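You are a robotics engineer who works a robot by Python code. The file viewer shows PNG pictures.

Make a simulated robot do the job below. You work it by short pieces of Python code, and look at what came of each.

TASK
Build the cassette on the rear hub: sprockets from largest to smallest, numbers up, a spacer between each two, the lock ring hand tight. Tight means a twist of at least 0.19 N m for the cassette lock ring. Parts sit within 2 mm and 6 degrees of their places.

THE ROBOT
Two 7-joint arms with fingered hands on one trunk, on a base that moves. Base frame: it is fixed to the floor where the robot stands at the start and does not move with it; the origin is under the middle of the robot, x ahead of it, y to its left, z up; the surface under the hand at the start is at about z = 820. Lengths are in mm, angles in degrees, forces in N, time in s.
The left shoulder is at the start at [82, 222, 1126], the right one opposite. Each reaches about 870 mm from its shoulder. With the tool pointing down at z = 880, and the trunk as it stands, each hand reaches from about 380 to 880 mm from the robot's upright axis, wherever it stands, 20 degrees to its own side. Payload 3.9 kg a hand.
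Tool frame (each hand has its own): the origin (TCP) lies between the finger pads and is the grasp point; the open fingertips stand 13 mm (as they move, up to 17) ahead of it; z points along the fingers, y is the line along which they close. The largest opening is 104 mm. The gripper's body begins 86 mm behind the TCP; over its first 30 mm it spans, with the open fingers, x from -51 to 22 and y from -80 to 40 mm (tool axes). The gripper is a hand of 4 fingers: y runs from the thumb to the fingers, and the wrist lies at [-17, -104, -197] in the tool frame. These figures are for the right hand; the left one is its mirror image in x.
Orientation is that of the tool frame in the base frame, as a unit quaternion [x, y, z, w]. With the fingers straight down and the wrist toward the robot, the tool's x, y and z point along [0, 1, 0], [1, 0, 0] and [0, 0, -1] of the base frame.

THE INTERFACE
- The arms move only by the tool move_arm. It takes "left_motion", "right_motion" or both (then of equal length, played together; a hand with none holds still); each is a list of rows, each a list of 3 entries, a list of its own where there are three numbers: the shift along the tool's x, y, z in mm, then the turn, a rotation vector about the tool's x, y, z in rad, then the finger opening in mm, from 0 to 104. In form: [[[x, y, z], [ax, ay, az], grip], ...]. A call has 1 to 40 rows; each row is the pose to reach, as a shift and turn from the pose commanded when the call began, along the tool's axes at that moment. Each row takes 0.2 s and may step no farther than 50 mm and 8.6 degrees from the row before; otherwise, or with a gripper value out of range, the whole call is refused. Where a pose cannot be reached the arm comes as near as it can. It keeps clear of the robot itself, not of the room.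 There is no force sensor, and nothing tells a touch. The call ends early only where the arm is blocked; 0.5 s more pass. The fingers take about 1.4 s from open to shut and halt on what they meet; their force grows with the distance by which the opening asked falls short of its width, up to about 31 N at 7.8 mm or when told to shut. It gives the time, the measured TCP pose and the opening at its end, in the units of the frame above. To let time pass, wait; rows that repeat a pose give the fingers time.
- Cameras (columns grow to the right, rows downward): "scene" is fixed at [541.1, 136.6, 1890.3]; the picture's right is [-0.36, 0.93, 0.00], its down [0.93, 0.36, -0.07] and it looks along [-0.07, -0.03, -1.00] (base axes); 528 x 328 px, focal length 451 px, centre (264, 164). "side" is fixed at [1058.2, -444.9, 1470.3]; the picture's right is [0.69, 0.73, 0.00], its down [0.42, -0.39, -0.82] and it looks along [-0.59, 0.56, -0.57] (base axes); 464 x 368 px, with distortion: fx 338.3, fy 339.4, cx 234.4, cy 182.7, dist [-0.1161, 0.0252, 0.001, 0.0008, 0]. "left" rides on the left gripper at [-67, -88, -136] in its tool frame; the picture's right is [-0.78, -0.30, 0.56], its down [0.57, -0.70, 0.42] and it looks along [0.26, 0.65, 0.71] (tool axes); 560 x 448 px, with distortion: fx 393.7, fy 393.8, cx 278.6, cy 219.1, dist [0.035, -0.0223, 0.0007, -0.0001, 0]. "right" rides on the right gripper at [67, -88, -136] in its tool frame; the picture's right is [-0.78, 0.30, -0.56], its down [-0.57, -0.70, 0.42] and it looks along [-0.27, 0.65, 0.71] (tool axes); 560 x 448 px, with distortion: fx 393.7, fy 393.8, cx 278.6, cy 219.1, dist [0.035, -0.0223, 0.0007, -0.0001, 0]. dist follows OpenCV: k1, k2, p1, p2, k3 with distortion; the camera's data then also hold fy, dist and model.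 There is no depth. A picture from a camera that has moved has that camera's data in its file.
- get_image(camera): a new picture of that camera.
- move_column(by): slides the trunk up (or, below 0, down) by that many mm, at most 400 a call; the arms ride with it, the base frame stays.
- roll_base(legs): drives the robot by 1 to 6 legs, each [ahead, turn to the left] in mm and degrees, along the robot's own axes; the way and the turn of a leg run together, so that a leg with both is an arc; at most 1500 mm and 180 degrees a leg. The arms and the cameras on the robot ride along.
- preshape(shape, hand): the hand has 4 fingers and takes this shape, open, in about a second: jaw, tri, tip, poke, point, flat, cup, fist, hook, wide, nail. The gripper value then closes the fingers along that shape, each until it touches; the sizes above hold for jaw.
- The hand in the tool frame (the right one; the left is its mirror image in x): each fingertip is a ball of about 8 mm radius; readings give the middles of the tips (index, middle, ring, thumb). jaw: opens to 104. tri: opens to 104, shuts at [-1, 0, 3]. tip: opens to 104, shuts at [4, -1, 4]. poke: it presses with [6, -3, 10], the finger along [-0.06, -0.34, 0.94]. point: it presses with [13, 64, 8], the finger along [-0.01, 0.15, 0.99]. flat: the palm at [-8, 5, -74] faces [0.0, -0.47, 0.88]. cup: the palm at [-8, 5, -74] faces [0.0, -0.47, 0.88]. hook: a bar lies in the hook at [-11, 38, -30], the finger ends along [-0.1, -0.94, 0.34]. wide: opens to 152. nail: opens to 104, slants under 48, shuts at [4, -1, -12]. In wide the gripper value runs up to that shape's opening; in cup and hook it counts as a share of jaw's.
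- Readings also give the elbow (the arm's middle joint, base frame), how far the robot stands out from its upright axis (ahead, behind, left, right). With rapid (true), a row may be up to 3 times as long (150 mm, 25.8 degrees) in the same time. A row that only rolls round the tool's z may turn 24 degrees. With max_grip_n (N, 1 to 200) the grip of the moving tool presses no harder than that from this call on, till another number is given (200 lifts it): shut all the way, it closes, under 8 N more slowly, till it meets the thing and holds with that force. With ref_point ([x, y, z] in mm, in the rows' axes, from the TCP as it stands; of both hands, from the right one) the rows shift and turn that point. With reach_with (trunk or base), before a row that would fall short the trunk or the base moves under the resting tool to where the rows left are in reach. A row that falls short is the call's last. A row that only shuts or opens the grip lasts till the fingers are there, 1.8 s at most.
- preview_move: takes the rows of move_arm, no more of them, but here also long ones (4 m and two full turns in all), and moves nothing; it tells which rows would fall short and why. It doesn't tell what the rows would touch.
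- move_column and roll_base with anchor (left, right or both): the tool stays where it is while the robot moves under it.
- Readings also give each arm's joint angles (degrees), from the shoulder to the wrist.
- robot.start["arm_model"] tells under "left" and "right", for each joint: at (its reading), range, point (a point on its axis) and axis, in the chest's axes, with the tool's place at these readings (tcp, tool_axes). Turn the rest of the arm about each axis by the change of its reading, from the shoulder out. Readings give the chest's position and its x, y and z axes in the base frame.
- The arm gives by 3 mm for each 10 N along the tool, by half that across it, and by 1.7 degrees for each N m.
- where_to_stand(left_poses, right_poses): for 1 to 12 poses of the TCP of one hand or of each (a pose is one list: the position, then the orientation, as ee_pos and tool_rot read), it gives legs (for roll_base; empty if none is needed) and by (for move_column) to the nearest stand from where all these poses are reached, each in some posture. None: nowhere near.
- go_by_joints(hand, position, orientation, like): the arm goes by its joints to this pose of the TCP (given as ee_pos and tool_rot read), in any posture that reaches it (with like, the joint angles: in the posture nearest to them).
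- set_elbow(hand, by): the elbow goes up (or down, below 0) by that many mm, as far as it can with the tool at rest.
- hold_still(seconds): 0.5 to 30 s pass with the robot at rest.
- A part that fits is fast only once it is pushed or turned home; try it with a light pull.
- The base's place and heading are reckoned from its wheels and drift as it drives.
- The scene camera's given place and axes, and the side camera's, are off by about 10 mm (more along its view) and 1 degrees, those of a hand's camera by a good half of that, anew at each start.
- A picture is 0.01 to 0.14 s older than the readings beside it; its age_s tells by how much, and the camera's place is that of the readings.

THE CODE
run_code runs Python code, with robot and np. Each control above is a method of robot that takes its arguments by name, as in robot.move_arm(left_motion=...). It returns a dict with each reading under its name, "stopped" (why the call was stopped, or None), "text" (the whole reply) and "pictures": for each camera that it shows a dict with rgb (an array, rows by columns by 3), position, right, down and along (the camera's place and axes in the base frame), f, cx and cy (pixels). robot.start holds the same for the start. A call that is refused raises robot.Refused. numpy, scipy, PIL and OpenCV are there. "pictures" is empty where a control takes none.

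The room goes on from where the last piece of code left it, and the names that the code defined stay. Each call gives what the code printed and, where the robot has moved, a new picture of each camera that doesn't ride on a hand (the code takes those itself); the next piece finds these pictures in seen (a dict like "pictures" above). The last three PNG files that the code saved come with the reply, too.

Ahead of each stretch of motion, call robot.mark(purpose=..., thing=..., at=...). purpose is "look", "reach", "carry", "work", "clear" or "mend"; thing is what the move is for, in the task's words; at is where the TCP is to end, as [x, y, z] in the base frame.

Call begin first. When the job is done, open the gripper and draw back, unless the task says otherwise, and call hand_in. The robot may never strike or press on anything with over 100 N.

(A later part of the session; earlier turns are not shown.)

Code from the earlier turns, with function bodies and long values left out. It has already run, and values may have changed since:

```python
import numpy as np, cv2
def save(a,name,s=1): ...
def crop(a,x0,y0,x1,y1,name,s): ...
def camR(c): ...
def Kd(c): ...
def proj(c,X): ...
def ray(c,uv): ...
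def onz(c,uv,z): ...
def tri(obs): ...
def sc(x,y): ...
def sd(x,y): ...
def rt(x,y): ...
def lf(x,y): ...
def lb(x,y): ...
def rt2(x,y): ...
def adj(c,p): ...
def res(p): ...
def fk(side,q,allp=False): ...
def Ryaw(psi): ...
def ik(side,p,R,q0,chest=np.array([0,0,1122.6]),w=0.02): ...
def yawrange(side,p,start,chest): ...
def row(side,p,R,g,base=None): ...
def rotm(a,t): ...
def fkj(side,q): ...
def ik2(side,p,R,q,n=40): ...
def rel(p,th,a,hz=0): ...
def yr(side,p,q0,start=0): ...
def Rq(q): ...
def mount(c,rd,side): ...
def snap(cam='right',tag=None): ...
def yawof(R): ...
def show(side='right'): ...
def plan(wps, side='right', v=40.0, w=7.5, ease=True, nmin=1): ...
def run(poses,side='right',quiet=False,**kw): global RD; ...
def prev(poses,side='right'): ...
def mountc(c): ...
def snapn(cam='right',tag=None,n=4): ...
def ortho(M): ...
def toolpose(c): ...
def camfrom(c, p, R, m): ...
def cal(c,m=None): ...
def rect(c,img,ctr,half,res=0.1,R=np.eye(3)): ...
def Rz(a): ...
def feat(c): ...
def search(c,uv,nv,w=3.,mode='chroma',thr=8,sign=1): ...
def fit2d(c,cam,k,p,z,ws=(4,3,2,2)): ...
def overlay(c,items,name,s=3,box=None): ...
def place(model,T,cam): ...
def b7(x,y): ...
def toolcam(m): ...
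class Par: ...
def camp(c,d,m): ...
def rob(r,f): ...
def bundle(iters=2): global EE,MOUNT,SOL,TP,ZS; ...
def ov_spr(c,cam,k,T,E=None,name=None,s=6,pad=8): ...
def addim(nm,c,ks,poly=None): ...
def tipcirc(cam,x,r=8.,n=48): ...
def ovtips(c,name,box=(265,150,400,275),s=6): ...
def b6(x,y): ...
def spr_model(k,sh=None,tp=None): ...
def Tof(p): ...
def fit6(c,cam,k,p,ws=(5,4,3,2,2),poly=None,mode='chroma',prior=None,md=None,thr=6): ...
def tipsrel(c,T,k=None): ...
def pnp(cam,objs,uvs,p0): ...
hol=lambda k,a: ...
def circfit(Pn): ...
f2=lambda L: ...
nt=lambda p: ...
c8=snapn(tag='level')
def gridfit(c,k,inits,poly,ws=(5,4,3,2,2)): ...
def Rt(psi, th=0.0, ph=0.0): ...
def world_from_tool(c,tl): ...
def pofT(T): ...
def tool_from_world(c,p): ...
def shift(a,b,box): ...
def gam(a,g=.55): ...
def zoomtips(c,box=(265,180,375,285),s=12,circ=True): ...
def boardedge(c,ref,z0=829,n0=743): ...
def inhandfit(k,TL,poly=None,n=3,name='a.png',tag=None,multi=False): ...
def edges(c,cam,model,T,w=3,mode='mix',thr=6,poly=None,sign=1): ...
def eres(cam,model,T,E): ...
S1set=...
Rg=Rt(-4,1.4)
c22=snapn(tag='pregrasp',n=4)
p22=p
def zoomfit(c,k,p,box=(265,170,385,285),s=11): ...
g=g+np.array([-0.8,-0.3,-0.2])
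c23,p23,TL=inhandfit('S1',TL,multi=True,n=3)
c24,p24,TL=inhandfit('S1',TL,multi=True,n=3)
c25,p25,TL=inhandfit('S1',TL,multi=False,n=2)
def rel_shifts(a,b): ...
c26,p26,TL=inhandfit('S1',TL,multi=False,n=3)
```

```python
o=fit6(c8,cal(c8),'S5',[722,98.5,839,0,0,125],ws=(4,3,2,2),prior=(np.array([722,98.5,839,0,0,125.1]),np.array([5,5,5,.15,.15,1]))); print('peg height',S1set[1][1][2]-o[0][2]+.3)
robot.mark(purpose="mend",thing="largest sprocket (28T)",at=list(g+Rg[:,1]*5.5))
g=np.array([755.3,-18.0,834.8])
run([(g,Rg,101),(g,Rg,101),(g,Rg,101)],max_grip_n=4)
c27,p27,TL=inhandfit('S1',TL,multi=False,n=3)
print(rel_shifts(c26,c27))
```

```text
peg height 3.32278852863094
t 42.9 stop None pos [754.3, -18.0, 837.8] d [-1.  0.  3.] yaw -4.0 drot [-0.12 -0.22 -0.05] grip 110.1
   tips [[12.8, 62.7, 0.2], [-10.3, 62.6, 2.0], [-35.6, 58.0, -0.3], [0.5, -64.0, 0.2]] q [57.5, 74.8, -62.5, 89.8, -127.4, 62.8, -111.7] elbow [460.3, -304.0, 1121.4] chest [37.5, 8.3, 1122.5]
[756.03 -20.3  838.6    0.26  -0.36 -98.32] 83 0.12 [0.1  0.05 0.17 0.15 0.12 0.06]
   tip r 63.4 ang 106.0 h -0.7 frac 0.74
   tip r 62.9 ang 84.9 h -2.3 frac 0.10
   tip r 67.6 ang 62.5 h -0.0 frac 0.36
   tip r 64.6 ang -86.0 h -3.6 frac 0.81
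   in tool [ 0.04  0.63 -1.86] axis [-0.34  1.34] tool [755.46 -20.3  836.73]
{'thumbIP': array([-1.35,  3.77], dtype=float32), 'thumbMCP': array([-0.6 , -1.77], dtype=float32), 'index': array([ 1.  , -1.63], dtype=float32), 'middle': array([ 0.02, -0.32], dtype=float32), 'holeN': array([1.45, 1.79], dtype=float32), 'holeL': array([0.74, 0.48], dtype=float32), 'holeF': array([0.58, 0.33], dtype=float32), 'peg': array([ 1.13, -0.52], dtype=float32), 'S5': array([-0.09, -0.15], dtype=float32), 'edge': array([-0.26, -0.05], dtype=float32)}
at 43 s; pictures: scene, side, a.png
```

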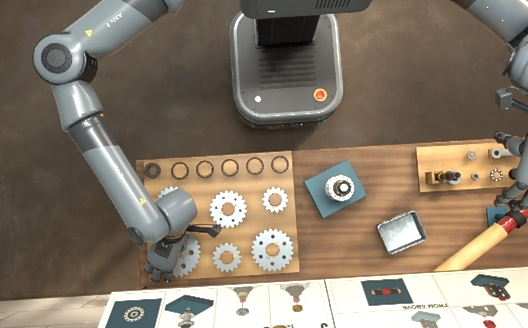

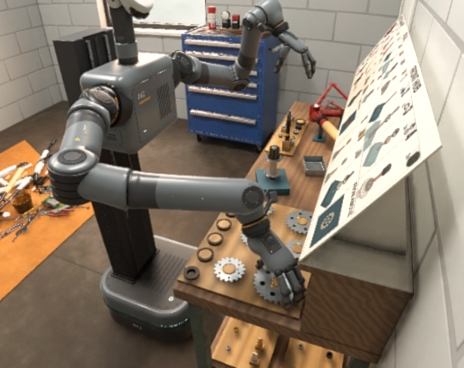

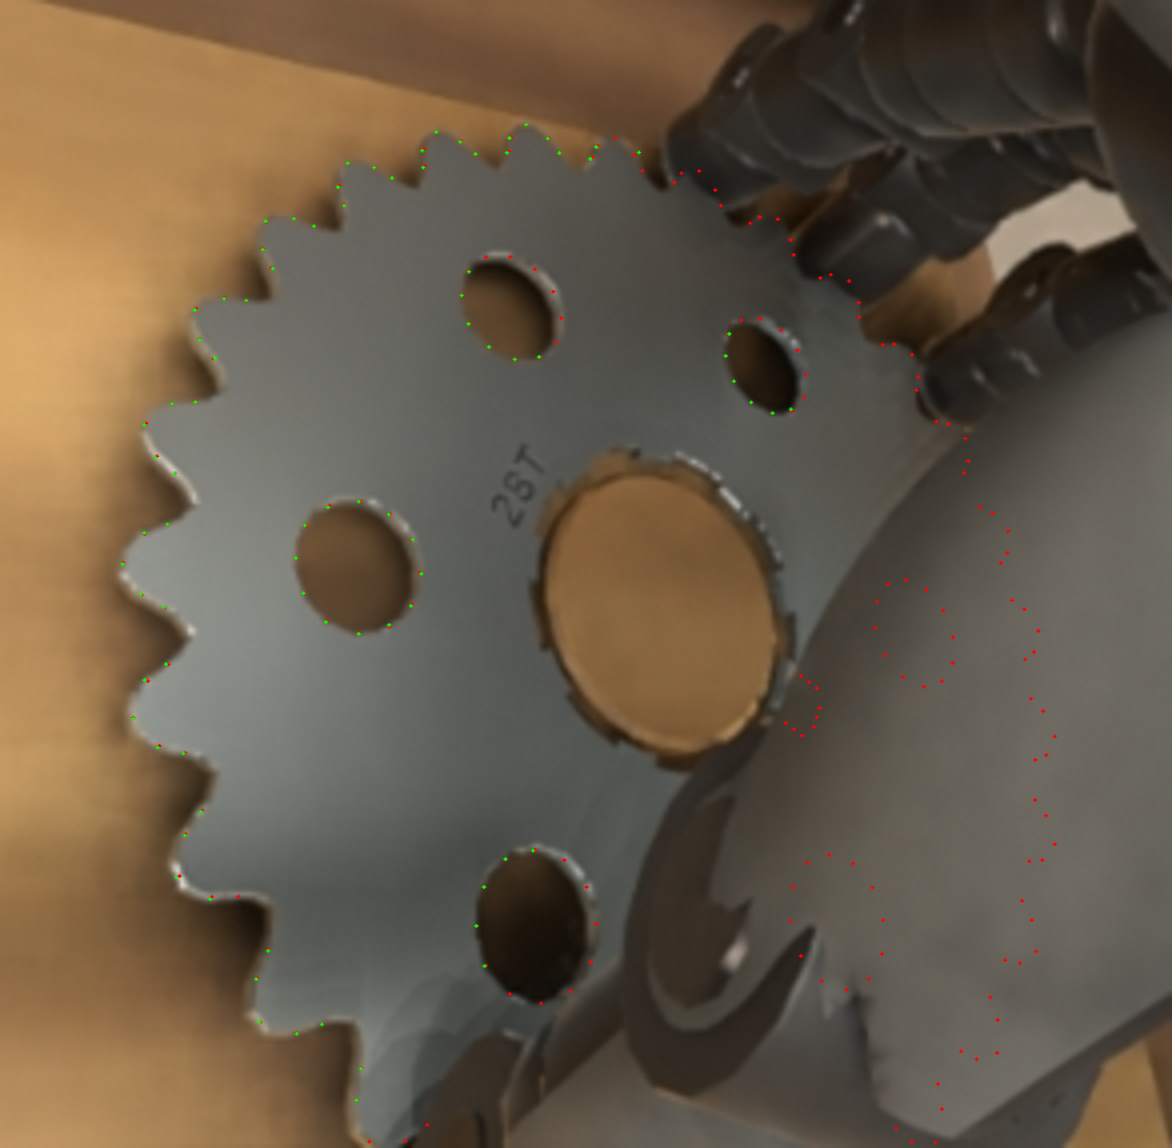

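```python
eyh=Ryaw(-4)[:,1]; g2=g+6*eyh
run([(np.r_[g[:2],843.8],Rg,101),(np.r_[g2[:2],843.8],Rg,101),(np.r_[g2[:2],835.3],Rg,101)])
c28,p28,TL=inhandfit('S1',TL,multi=True,n=3)
save(zoomfit(c28,'S1',p28),'b.png')
```

```text
t 43.9 stop None pos [760.2, -19.3, 839.0] d [-1.1 -0.9  3.7] yaw -4.0 drot [0.05 0.1  0.03] grip 110.8
   tips [[12.8, 62.7, 0.2], [-11.4, 63.4, 3.1], [-35.6, 58.0, -0.3], [-0.1, -64.5, -1.1]] q [57.8, 74.2, -62.4, 88.2, -126.6, 62.5, -113.0] elbow [459.2, -302.2, 1118.2] chest [37.5, 8.3, 1122.6]
[760.62 -18.53 842.4    0.48   0.15 -98.04] 85 0.15 [0.09 0.05 0.17 0.15 0.11 0.06]
   tip r 63.6 ang 106.0 h -1.7 frac 0.75
   tip r 64.0 ang 84.1 h -4.4 frac 0.04
   tip r 67.5 ang 62.6 h -1.0 frac 0.37
   tip r 64.9 ang -85.9 h -3.8 frac 0.82
   in tool [-0.25  0.52 -3.11] axis [-0.44  1.58] tool [760.2  -18.25 839.28]
at 44 s; pictures: scene, side, a.png, b.png
```

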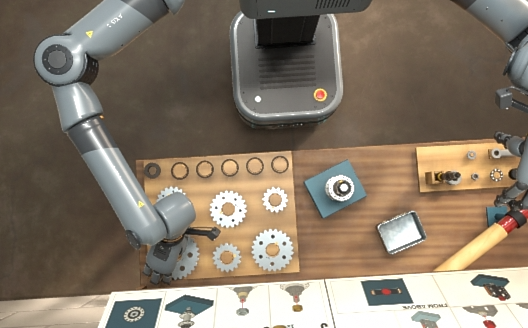

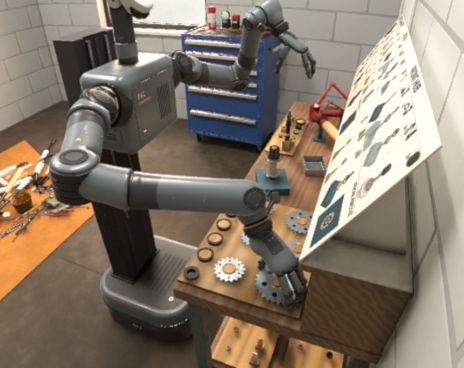

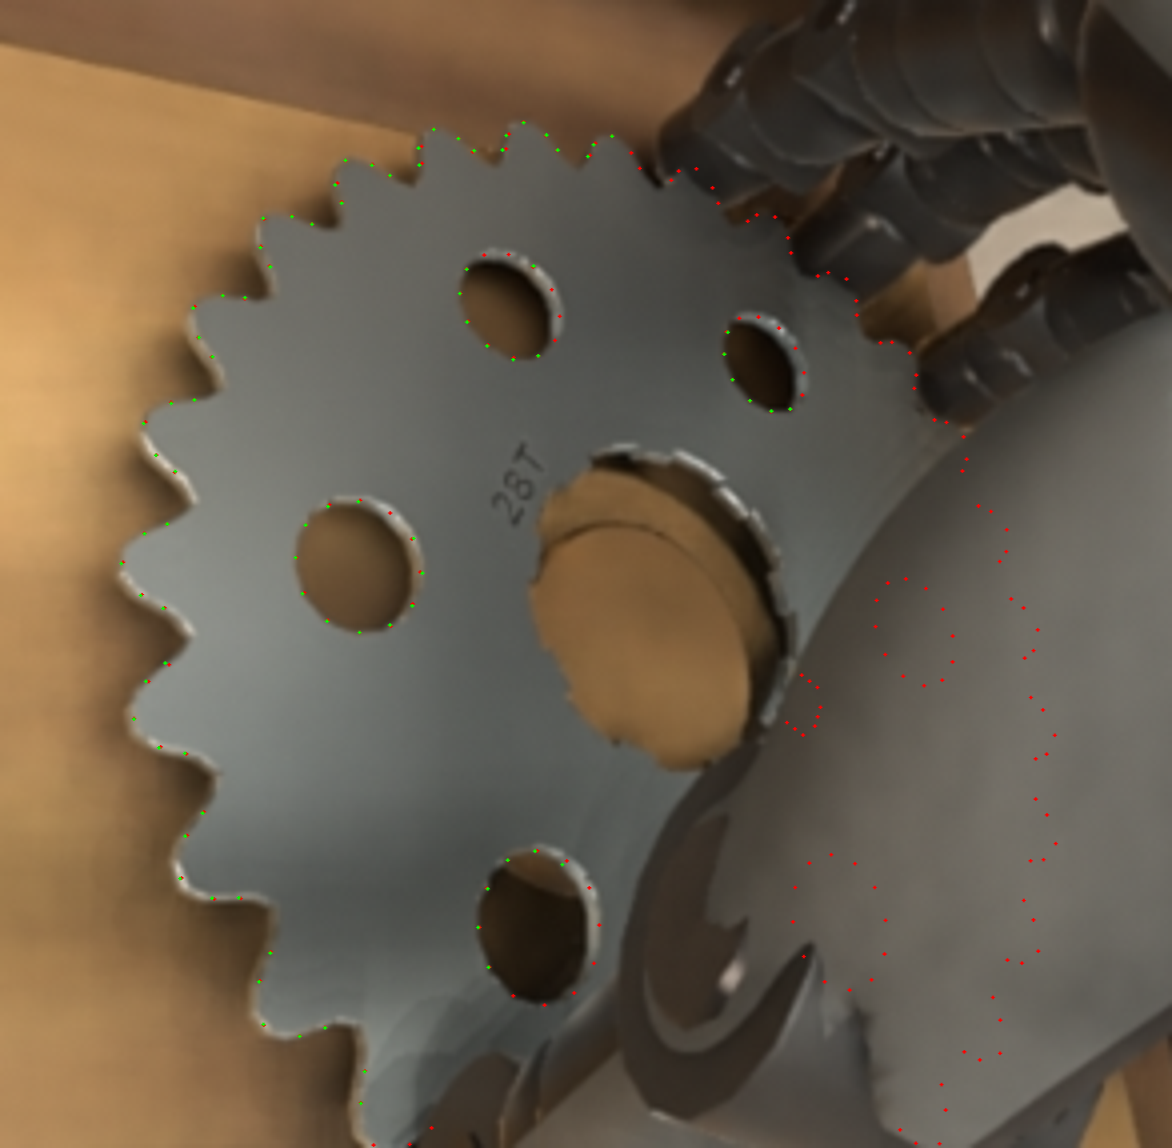

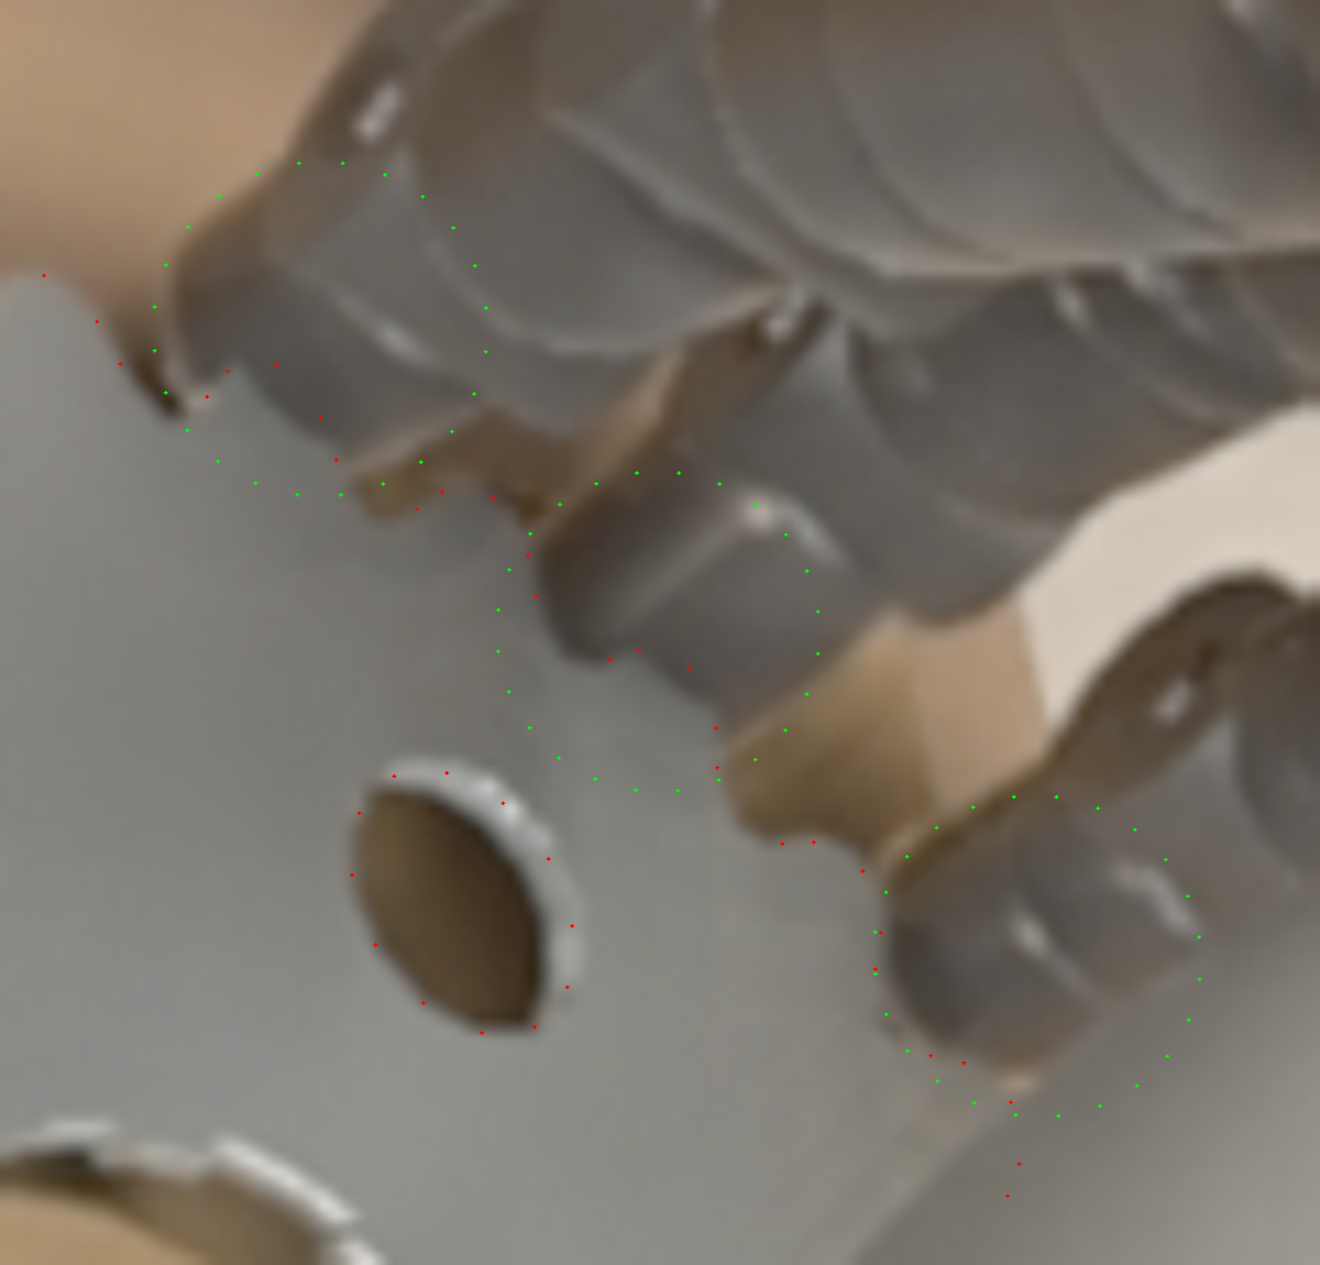

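```python
RD=robot.hold_still(seconds=1.0); show()
c29,p29,TL=inhandfit('S1',TL,multi=True,n=3)
save(zoomfit(c29,'S1',p29),'b.png')
```

```text
t 44.9 stop None pos [760.3, -19.3, 838.6] d [-1.  -0.9  3.3] yaw -4.0 drot [0.05 0.1  0.03] grip 110.9
   tips [[12.8, 62.7, 0.2], [-11.4, 63.4, 3.1], [-35.6, 58.0, -0.3], [-0.1, -64.5, -1.1]] q [57.7, 74.2, -62.4, 88.2, -126.6, 62.5, -113.1] elbow [459.2, -302.2, 1118.2] chest [37.7, 8.3, 1122.5]
[760.7  -18.4  842.46   0.46   0.37 -98.06] 84 0.16 [0.1  0.05 0.17 0.15 0.12 0.06]
   tip r 63.5 ang 106.0 h -1.9 frac 0.74
   tip r 64.0 ang 84.1 h -4.7 frac 0.04
   tip r 67.5 ang 62.5 h -1.3 frac 0.37
   tip r 65.0 ang -85.8 h -4.5 frac 0.83
   in tool [-0.17  0.61 -3.57] axis [-0.38  1.76] tool [760.19 -18.19 838.87]
at 45 s; pictures: scene, side, a.png, b.png
```

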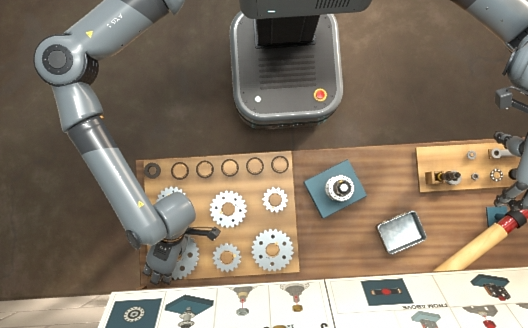

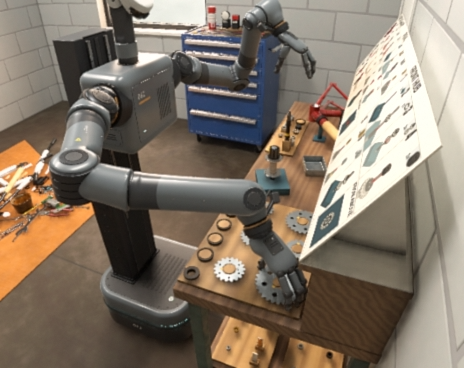

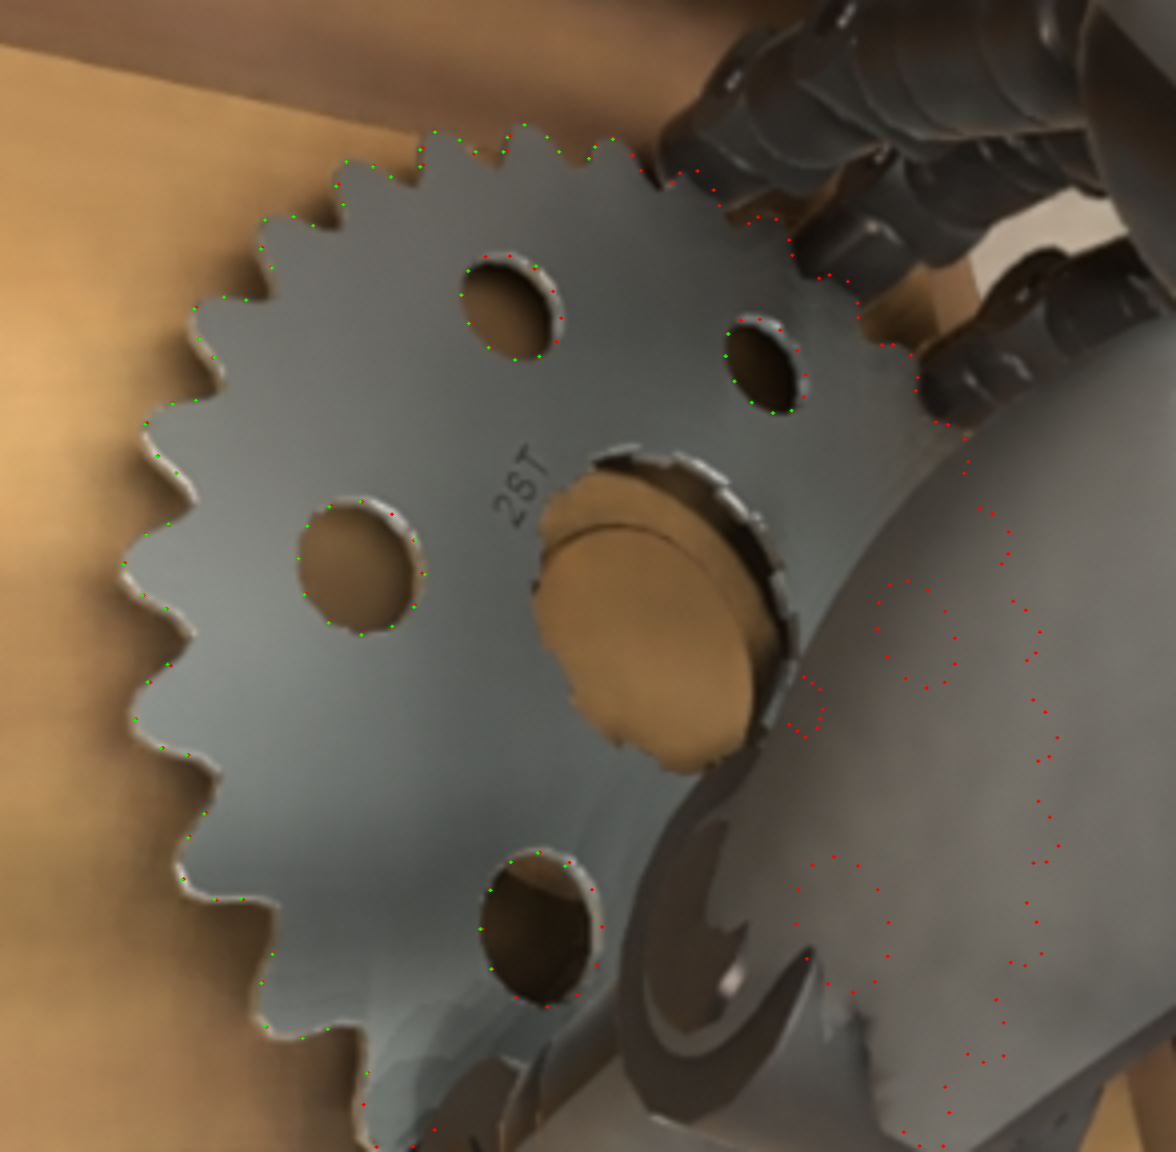

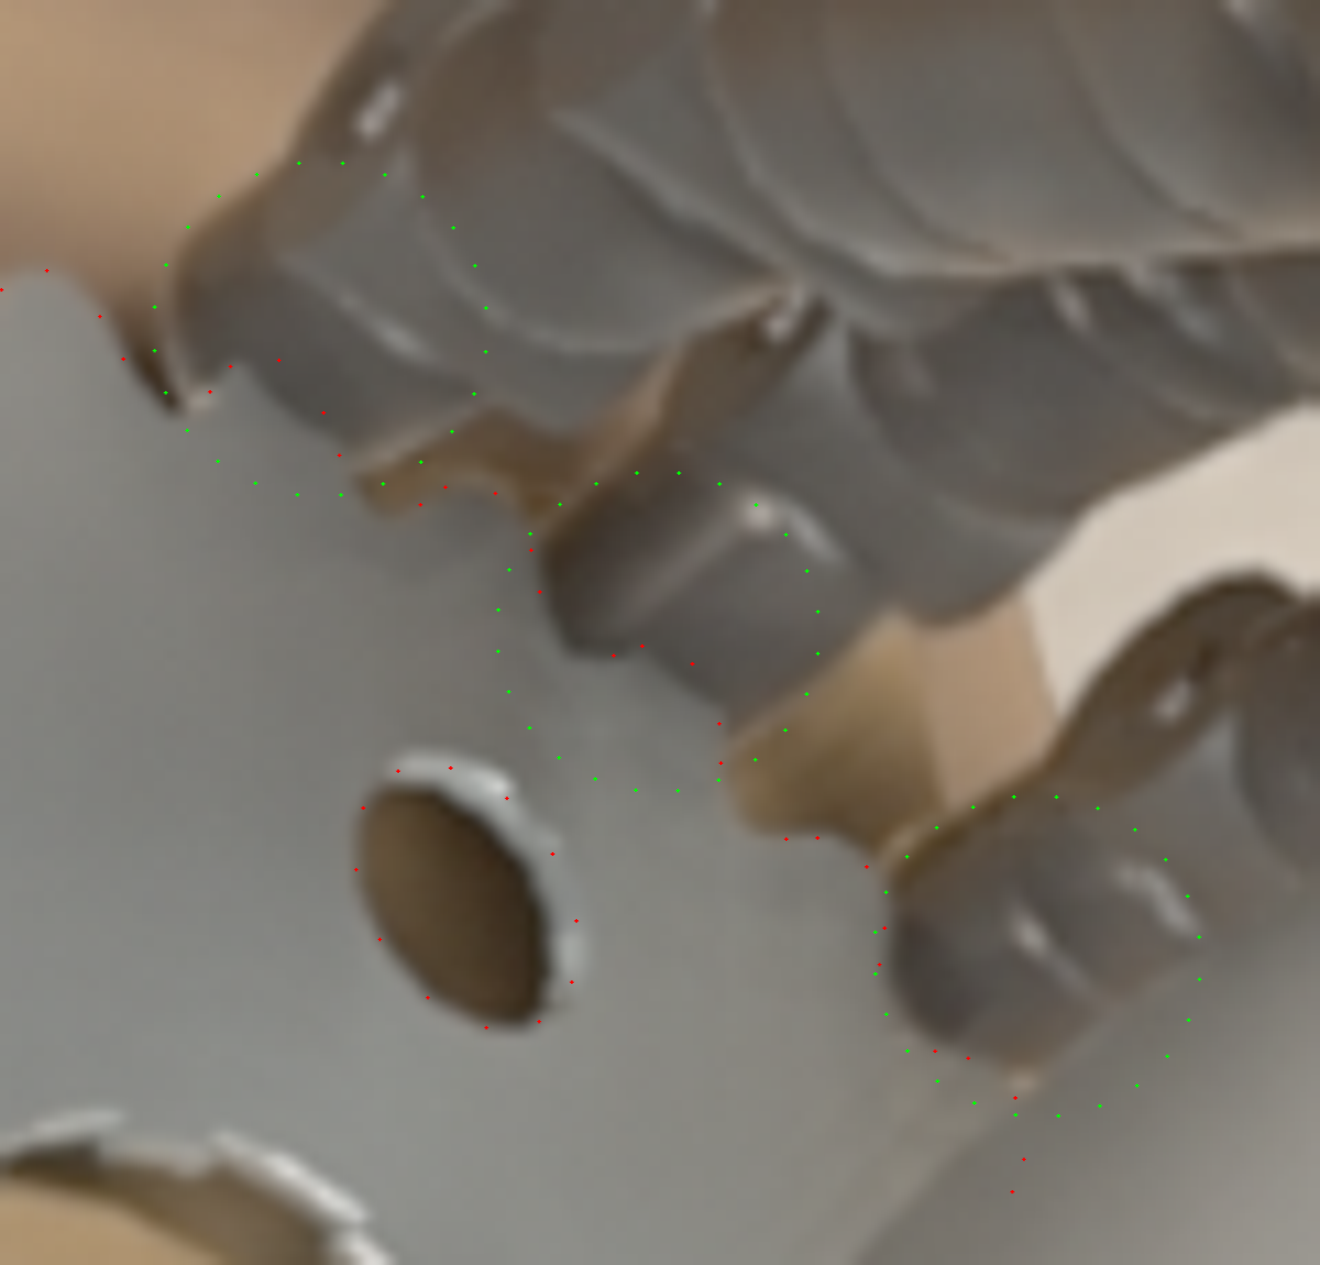

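```python
Rg2=Rt(-4,2.5); g3=np.r_[g2[:2],835.3-1.2]
run([(g3,Rg2,101),(g3,Rg2,101)])
c30,p30,TL=inhandfit('S1',TL,n=3,name=None)
robot.mark(purpose="carry",thing="largest sprocket (28T)",at=[473,280,975])
run([(g3+[0,0,dz],Rg2,101) for dz in (3,6,8.5)])
c31,p31,TL=inhandfit('S1',TL,n=3)
save(zoomfit(c31,'S1',p31),'b.png')
```

```text
t 45.3 stop None pos [758.9, -18.5, 838.9] d [-2.4 -0.1  4.8] yaw -4.0 drot [0.09 0.06 0.03] grip 110.9
   tips [[12.8, 62.7, 0.2], [-10.7, 64.0, 3.0], [-35.6, 58.0, -0.3], [-0.8, -64.2, -1.6]] q [57.5, 74.5, -62.4, 89.2, -128.0, 62.2, -111.7] elbow [461.3, -302.7, 1122.1] chest [37.6, 8.2, 1122.5]
[761.96 -17.74 842.05   0.46  -0.04 -98.13] 85 0.14 [0.1  0.05 0.17 0.14 0.11 0.06]
   tip r 63.3 ang 106.1 h -1.7 frac 0.75
   tip r 64.2 ang 84.8 h -4.4 frac 0.10
   tip r 67.3 ang 62.5 h -1.2 frac 0.36
   tip r 64.9 ang -85.2 h -5.1 frac 0.87
   in tool [-0.19  0.89 -4.01] axis [-0.24  2.34] tool [761.25 -17.49 838.01]
t 46.2 stop None pos [759.7, -19.7, 842.3] d [-1.6 -1.3 -0.3] yaw -4.0 drot [0.09 0.23 0.03] grip 110.9
   tips [[12.8, 62.7, 0.2], [-10.7, 64.0, 3.0], [-35.6, 58.0, -0.3], [0.7, -64.1, -1.2]] q [57.8, 74.8, -62.3, 89.5, -127.7, 62.7, -111.9] elbow [461.2, -303.0, 1120.5] chest [37.3, 8.5, 1122.7]
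[762.18 -18.75 844.55   0.61  -0.6  -98.28] 86 0.16 [0.11 0.05 0.17 0.15 0.11 0.06]
   tip r 63.4 ang 105.8 h -0.5 frac 0.73
   tip r 64.4 ang 84.6 h -3.0 frac 0.08
   tip r 67.6 ang 62.4 h 0.4 frac 0.36
   tip r 64.7 ang -86.2 h -3.1 frac 0.80
   in tool [ 0.13  0.62 -2.15] axis [-0.63  1.87] tool [761.65 -18.84 842.38]
at 46 s; pictures: scene, side, a.png, b.png
```

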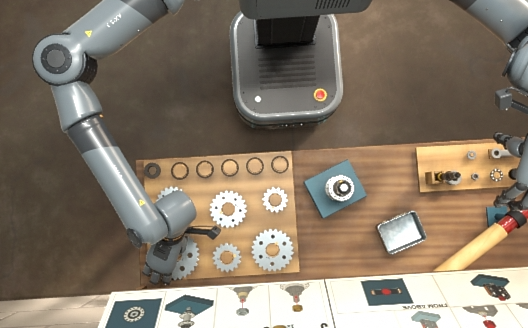

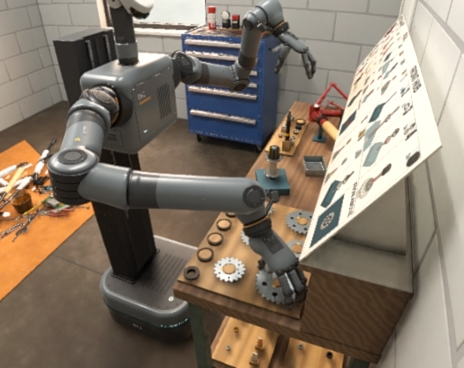

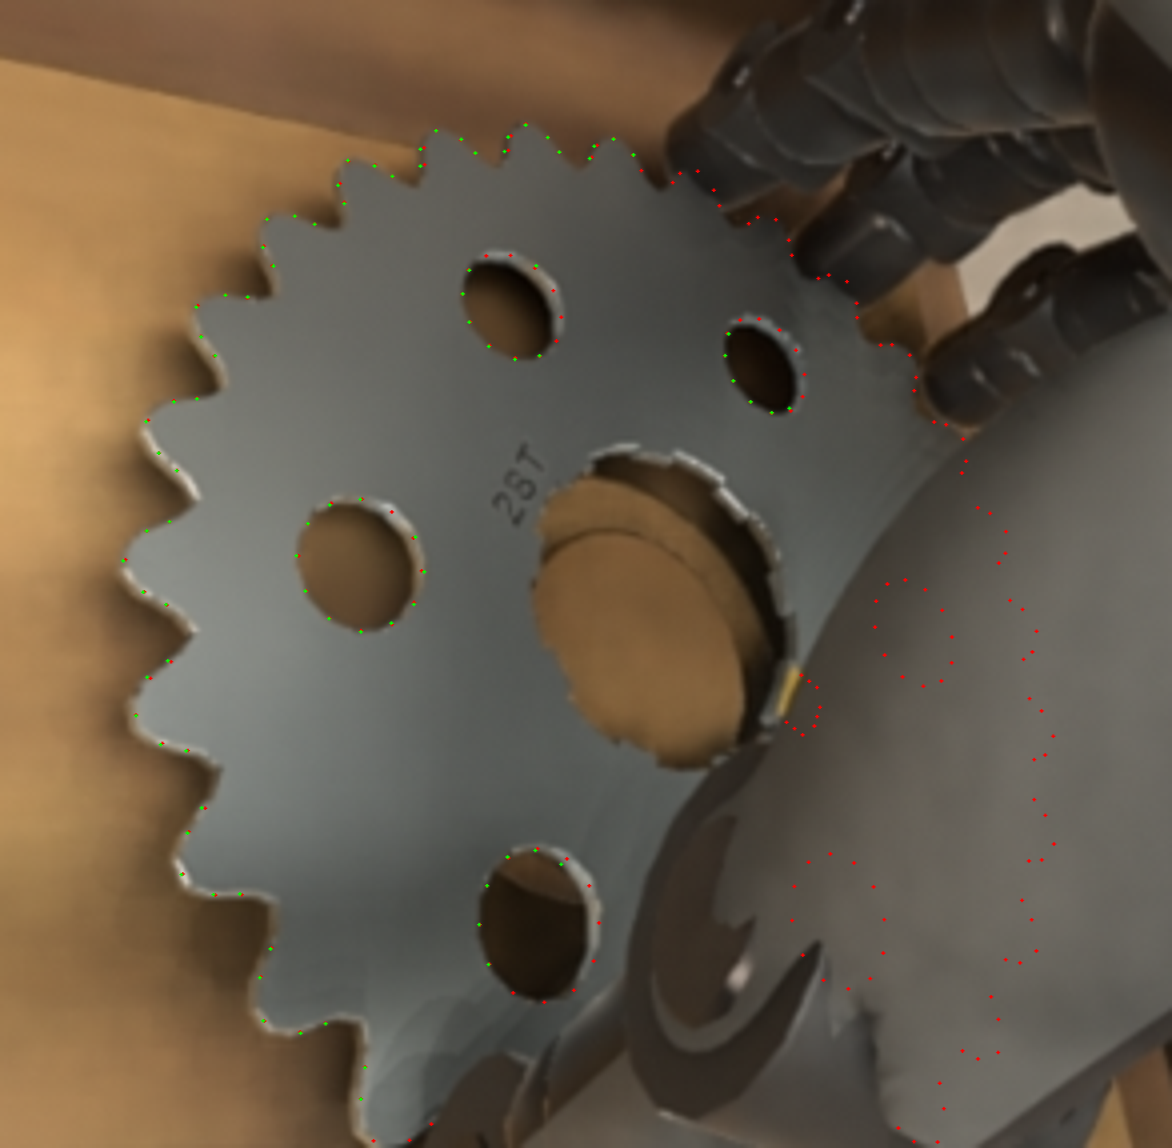

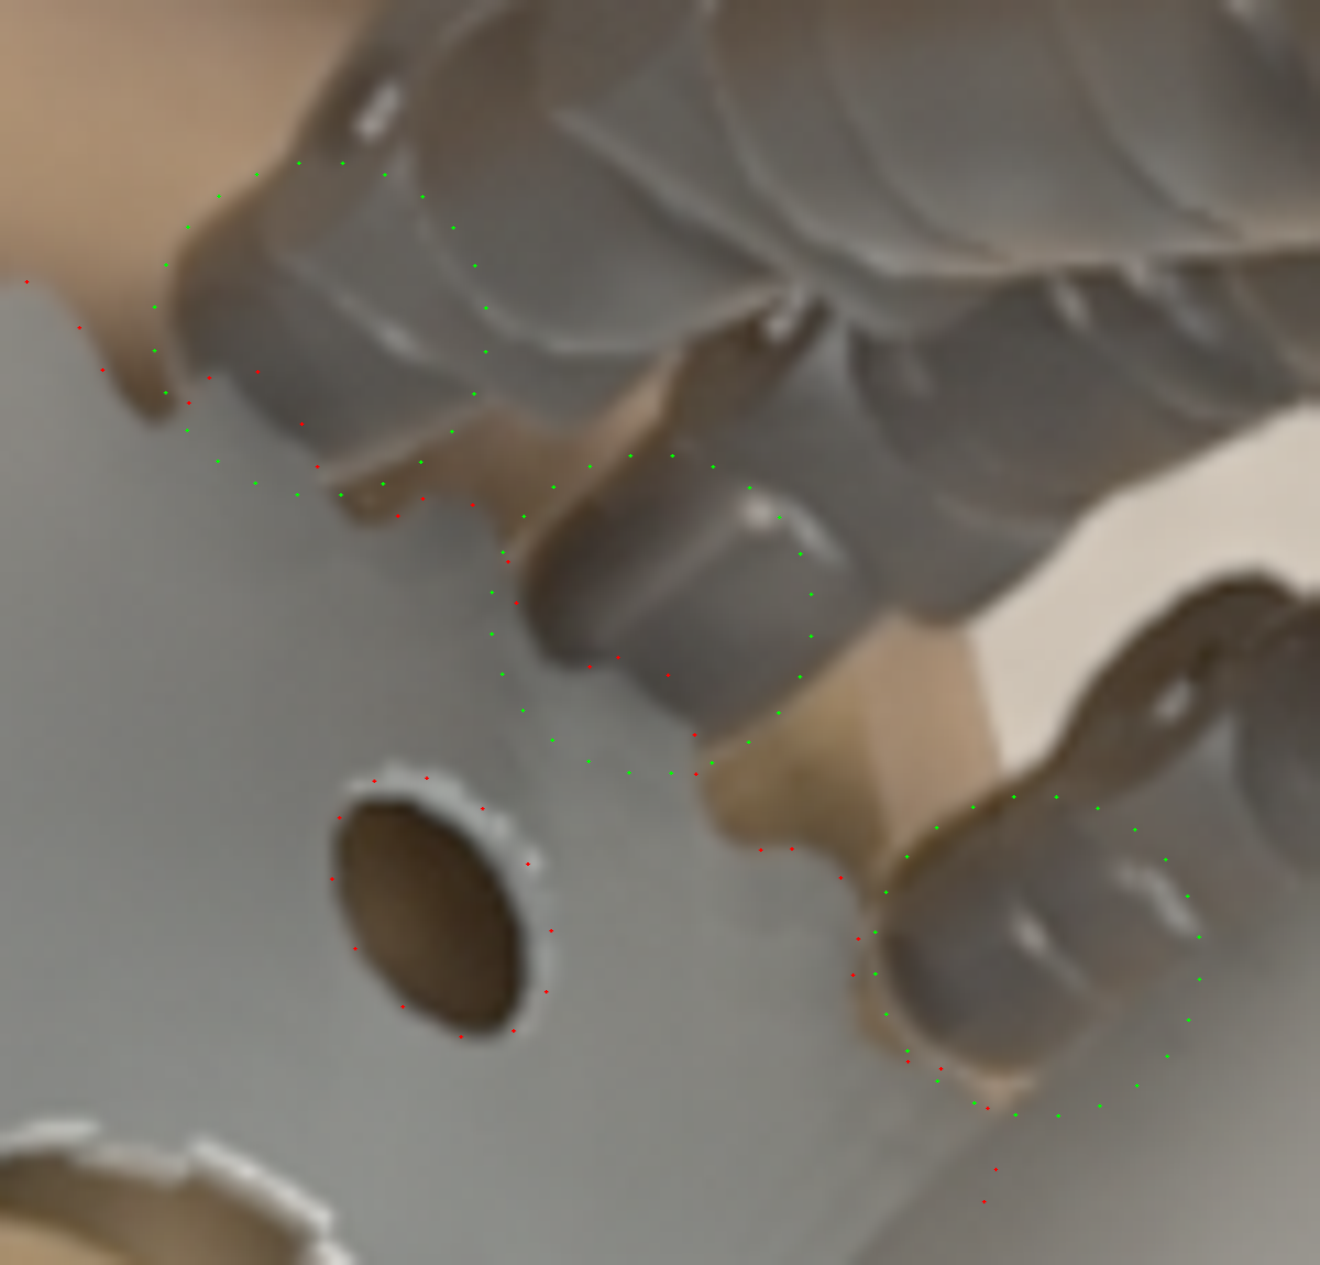

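```python
RD=robot.hold_still(seconds=0.5); show()
c32,p32,TL=inhandfit('S1',TL,n=3)
```

```text
t 46.7 stop None pos [759.7, -19.7, 842.3] d [-1.6 -1.3 -0.3] yaw -4.0 drot [0.01 0.15 0.03] grip 110.9
   tips [[12.8, 62.7, 0.2], [-10.7, 64.0, 3.0], [-35.6, 58.0, -0.3], [0.7, -64.1, -1.2]] q [57.8, 74.9, -62.3, 89.5, -127.8, 62.7, -111.9] elbow [461.2, -303.0, 1120.5] chest [37.4, 8.5, 1122.8]
[762.29 -18.88 844.58   0.46  -0.65 -98.25] 86 0.17 [0.11 0.06 0.17 0.15 0.11 0.07]
   tip r 63.3 ang 105.8 h -0.4 frac 0.73
   tip r 64.4 ang 84.6 h -3.0 frac 0.08
   tip r 67.6 ang 62.4 h 0.3 frac 0.35
   tip r 64.7 ang -86.2 h -3.0 frac 0.80
   in tool [ 0.13  0.69 -2.13] axis [-0.5   1.84] tool [761.69 -18.97 842.43]
at 47 s; pictures: scene, side, a.png
```

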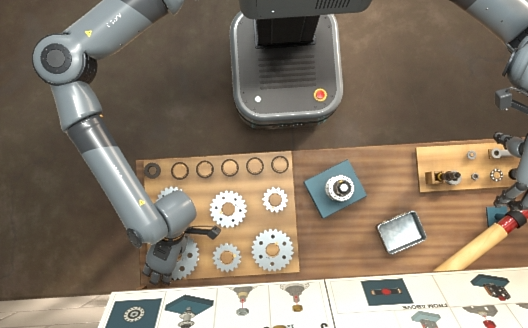

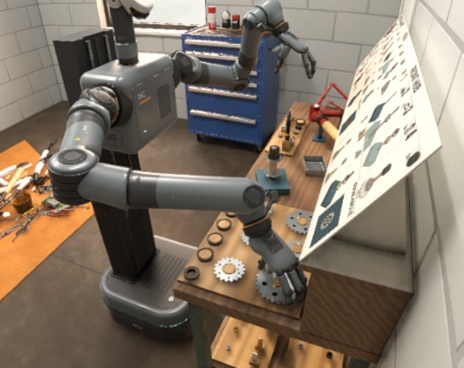

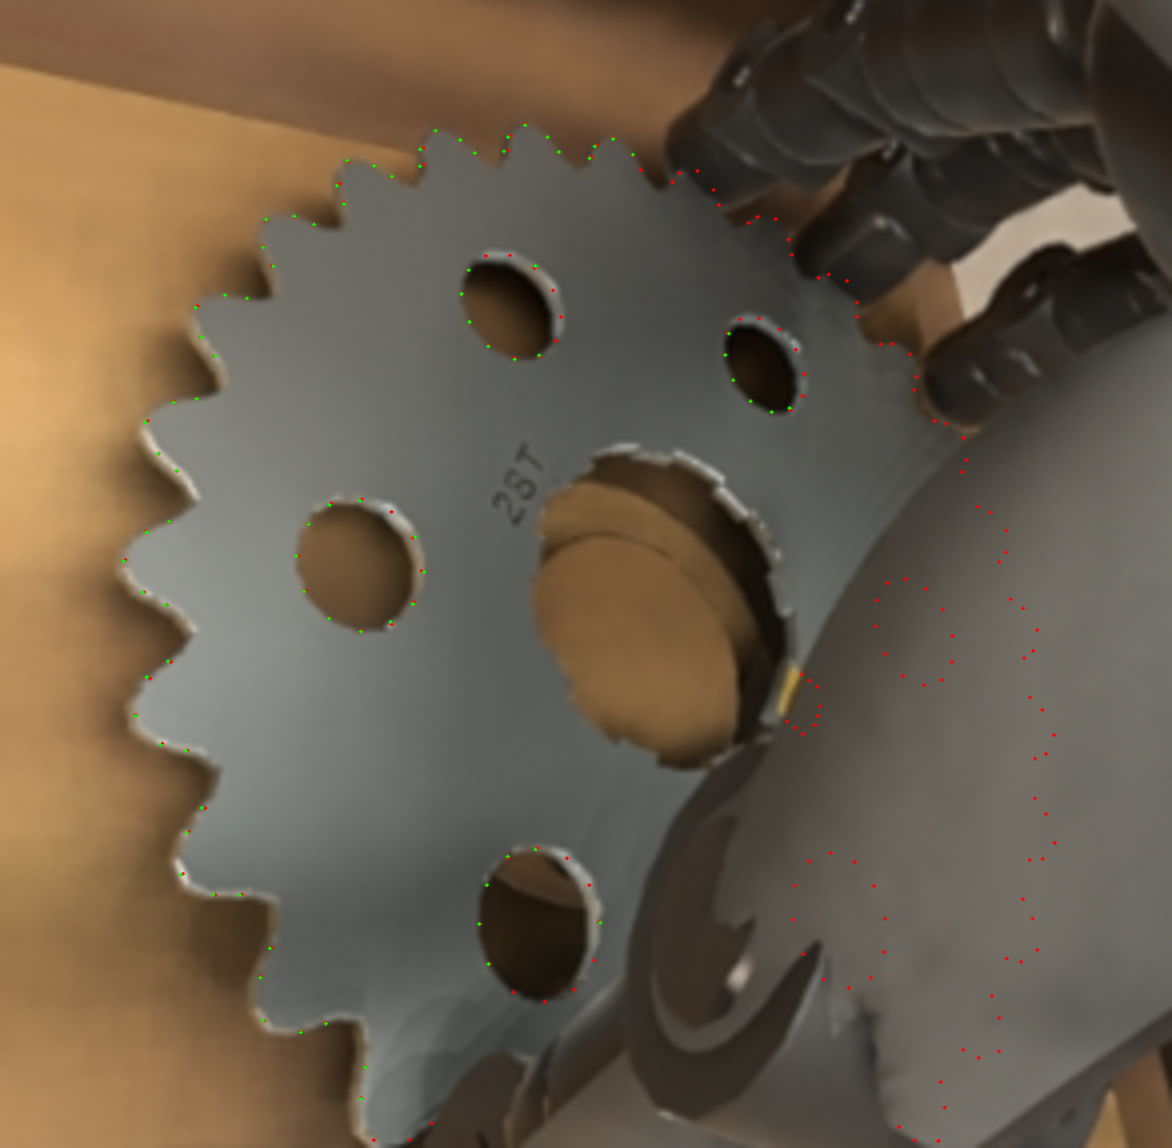

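```python
import inspect
sc=snapn('scene',n=4); sd=snapn('side',n=4); cl=snapn('left',n=3); cr=snapn('right',n=2)
save(sc['rgb'],'a.png',2.4); save(sd['rgb'],'b.png',2.4); 
save(np.hstack([cl['rgb'],cr['rgb']]),'c.png',1.4)
print(RD['text'])
```

```text
time_s: 46.7
left_ee_pos: [347.0, 505.8, 1124.2]
left_tool_rot: [0.531, 0.847, 0.0, 0.0]
left_grip_width: 104.0
left_shape: jaw
left_fingertips: [[-12.2, 59.2, 2.4], [11.0, 60.3, 4.4], [35.1, 59.5, 0.3], [0.8, -59.7, 1.1]]
left_joint angles: [35.3, 58.7, 9.7, 128.3, 64.4, -115.0, 38.4]
left_elbow: [47.6, 518.4, 1034.4]
right_ee_pos: [759.7, -19.7, 842.3]
right_tool_rot: [0.731, 0.682, 0.014, 0.015]
right_grip_width: 110.9
right_shape: wide
right_fingertips: [[12.8, 62.7, 0.2], [-10.7, 64.0, 3.0], [-35.6, 58.0, -0.3], [0.7, -64.1, -1.2]]
right_joint angles: [57.8, 74.9, -62.3, 89.5, -127.8, 62.7, -111.9]
right_elbow: [461.2, -303.0, 1120.5]
trunk travel left (down, up): [-575.0, 365.0]
robot x, y, heading: [36.5, 10.3, 26.0]
stands out: [711.0, 235.0, 536.0, 530.0]
chest position: [37.4, 8.5, 1122.8]
chest axes: [[0.9, 0.4358, -0.0003], [-0.4358, 0.9, 0.0001], [0.0003, 0.0001, 1.0]]
at 47 s; pictures: a.png, b.png, c.png
```

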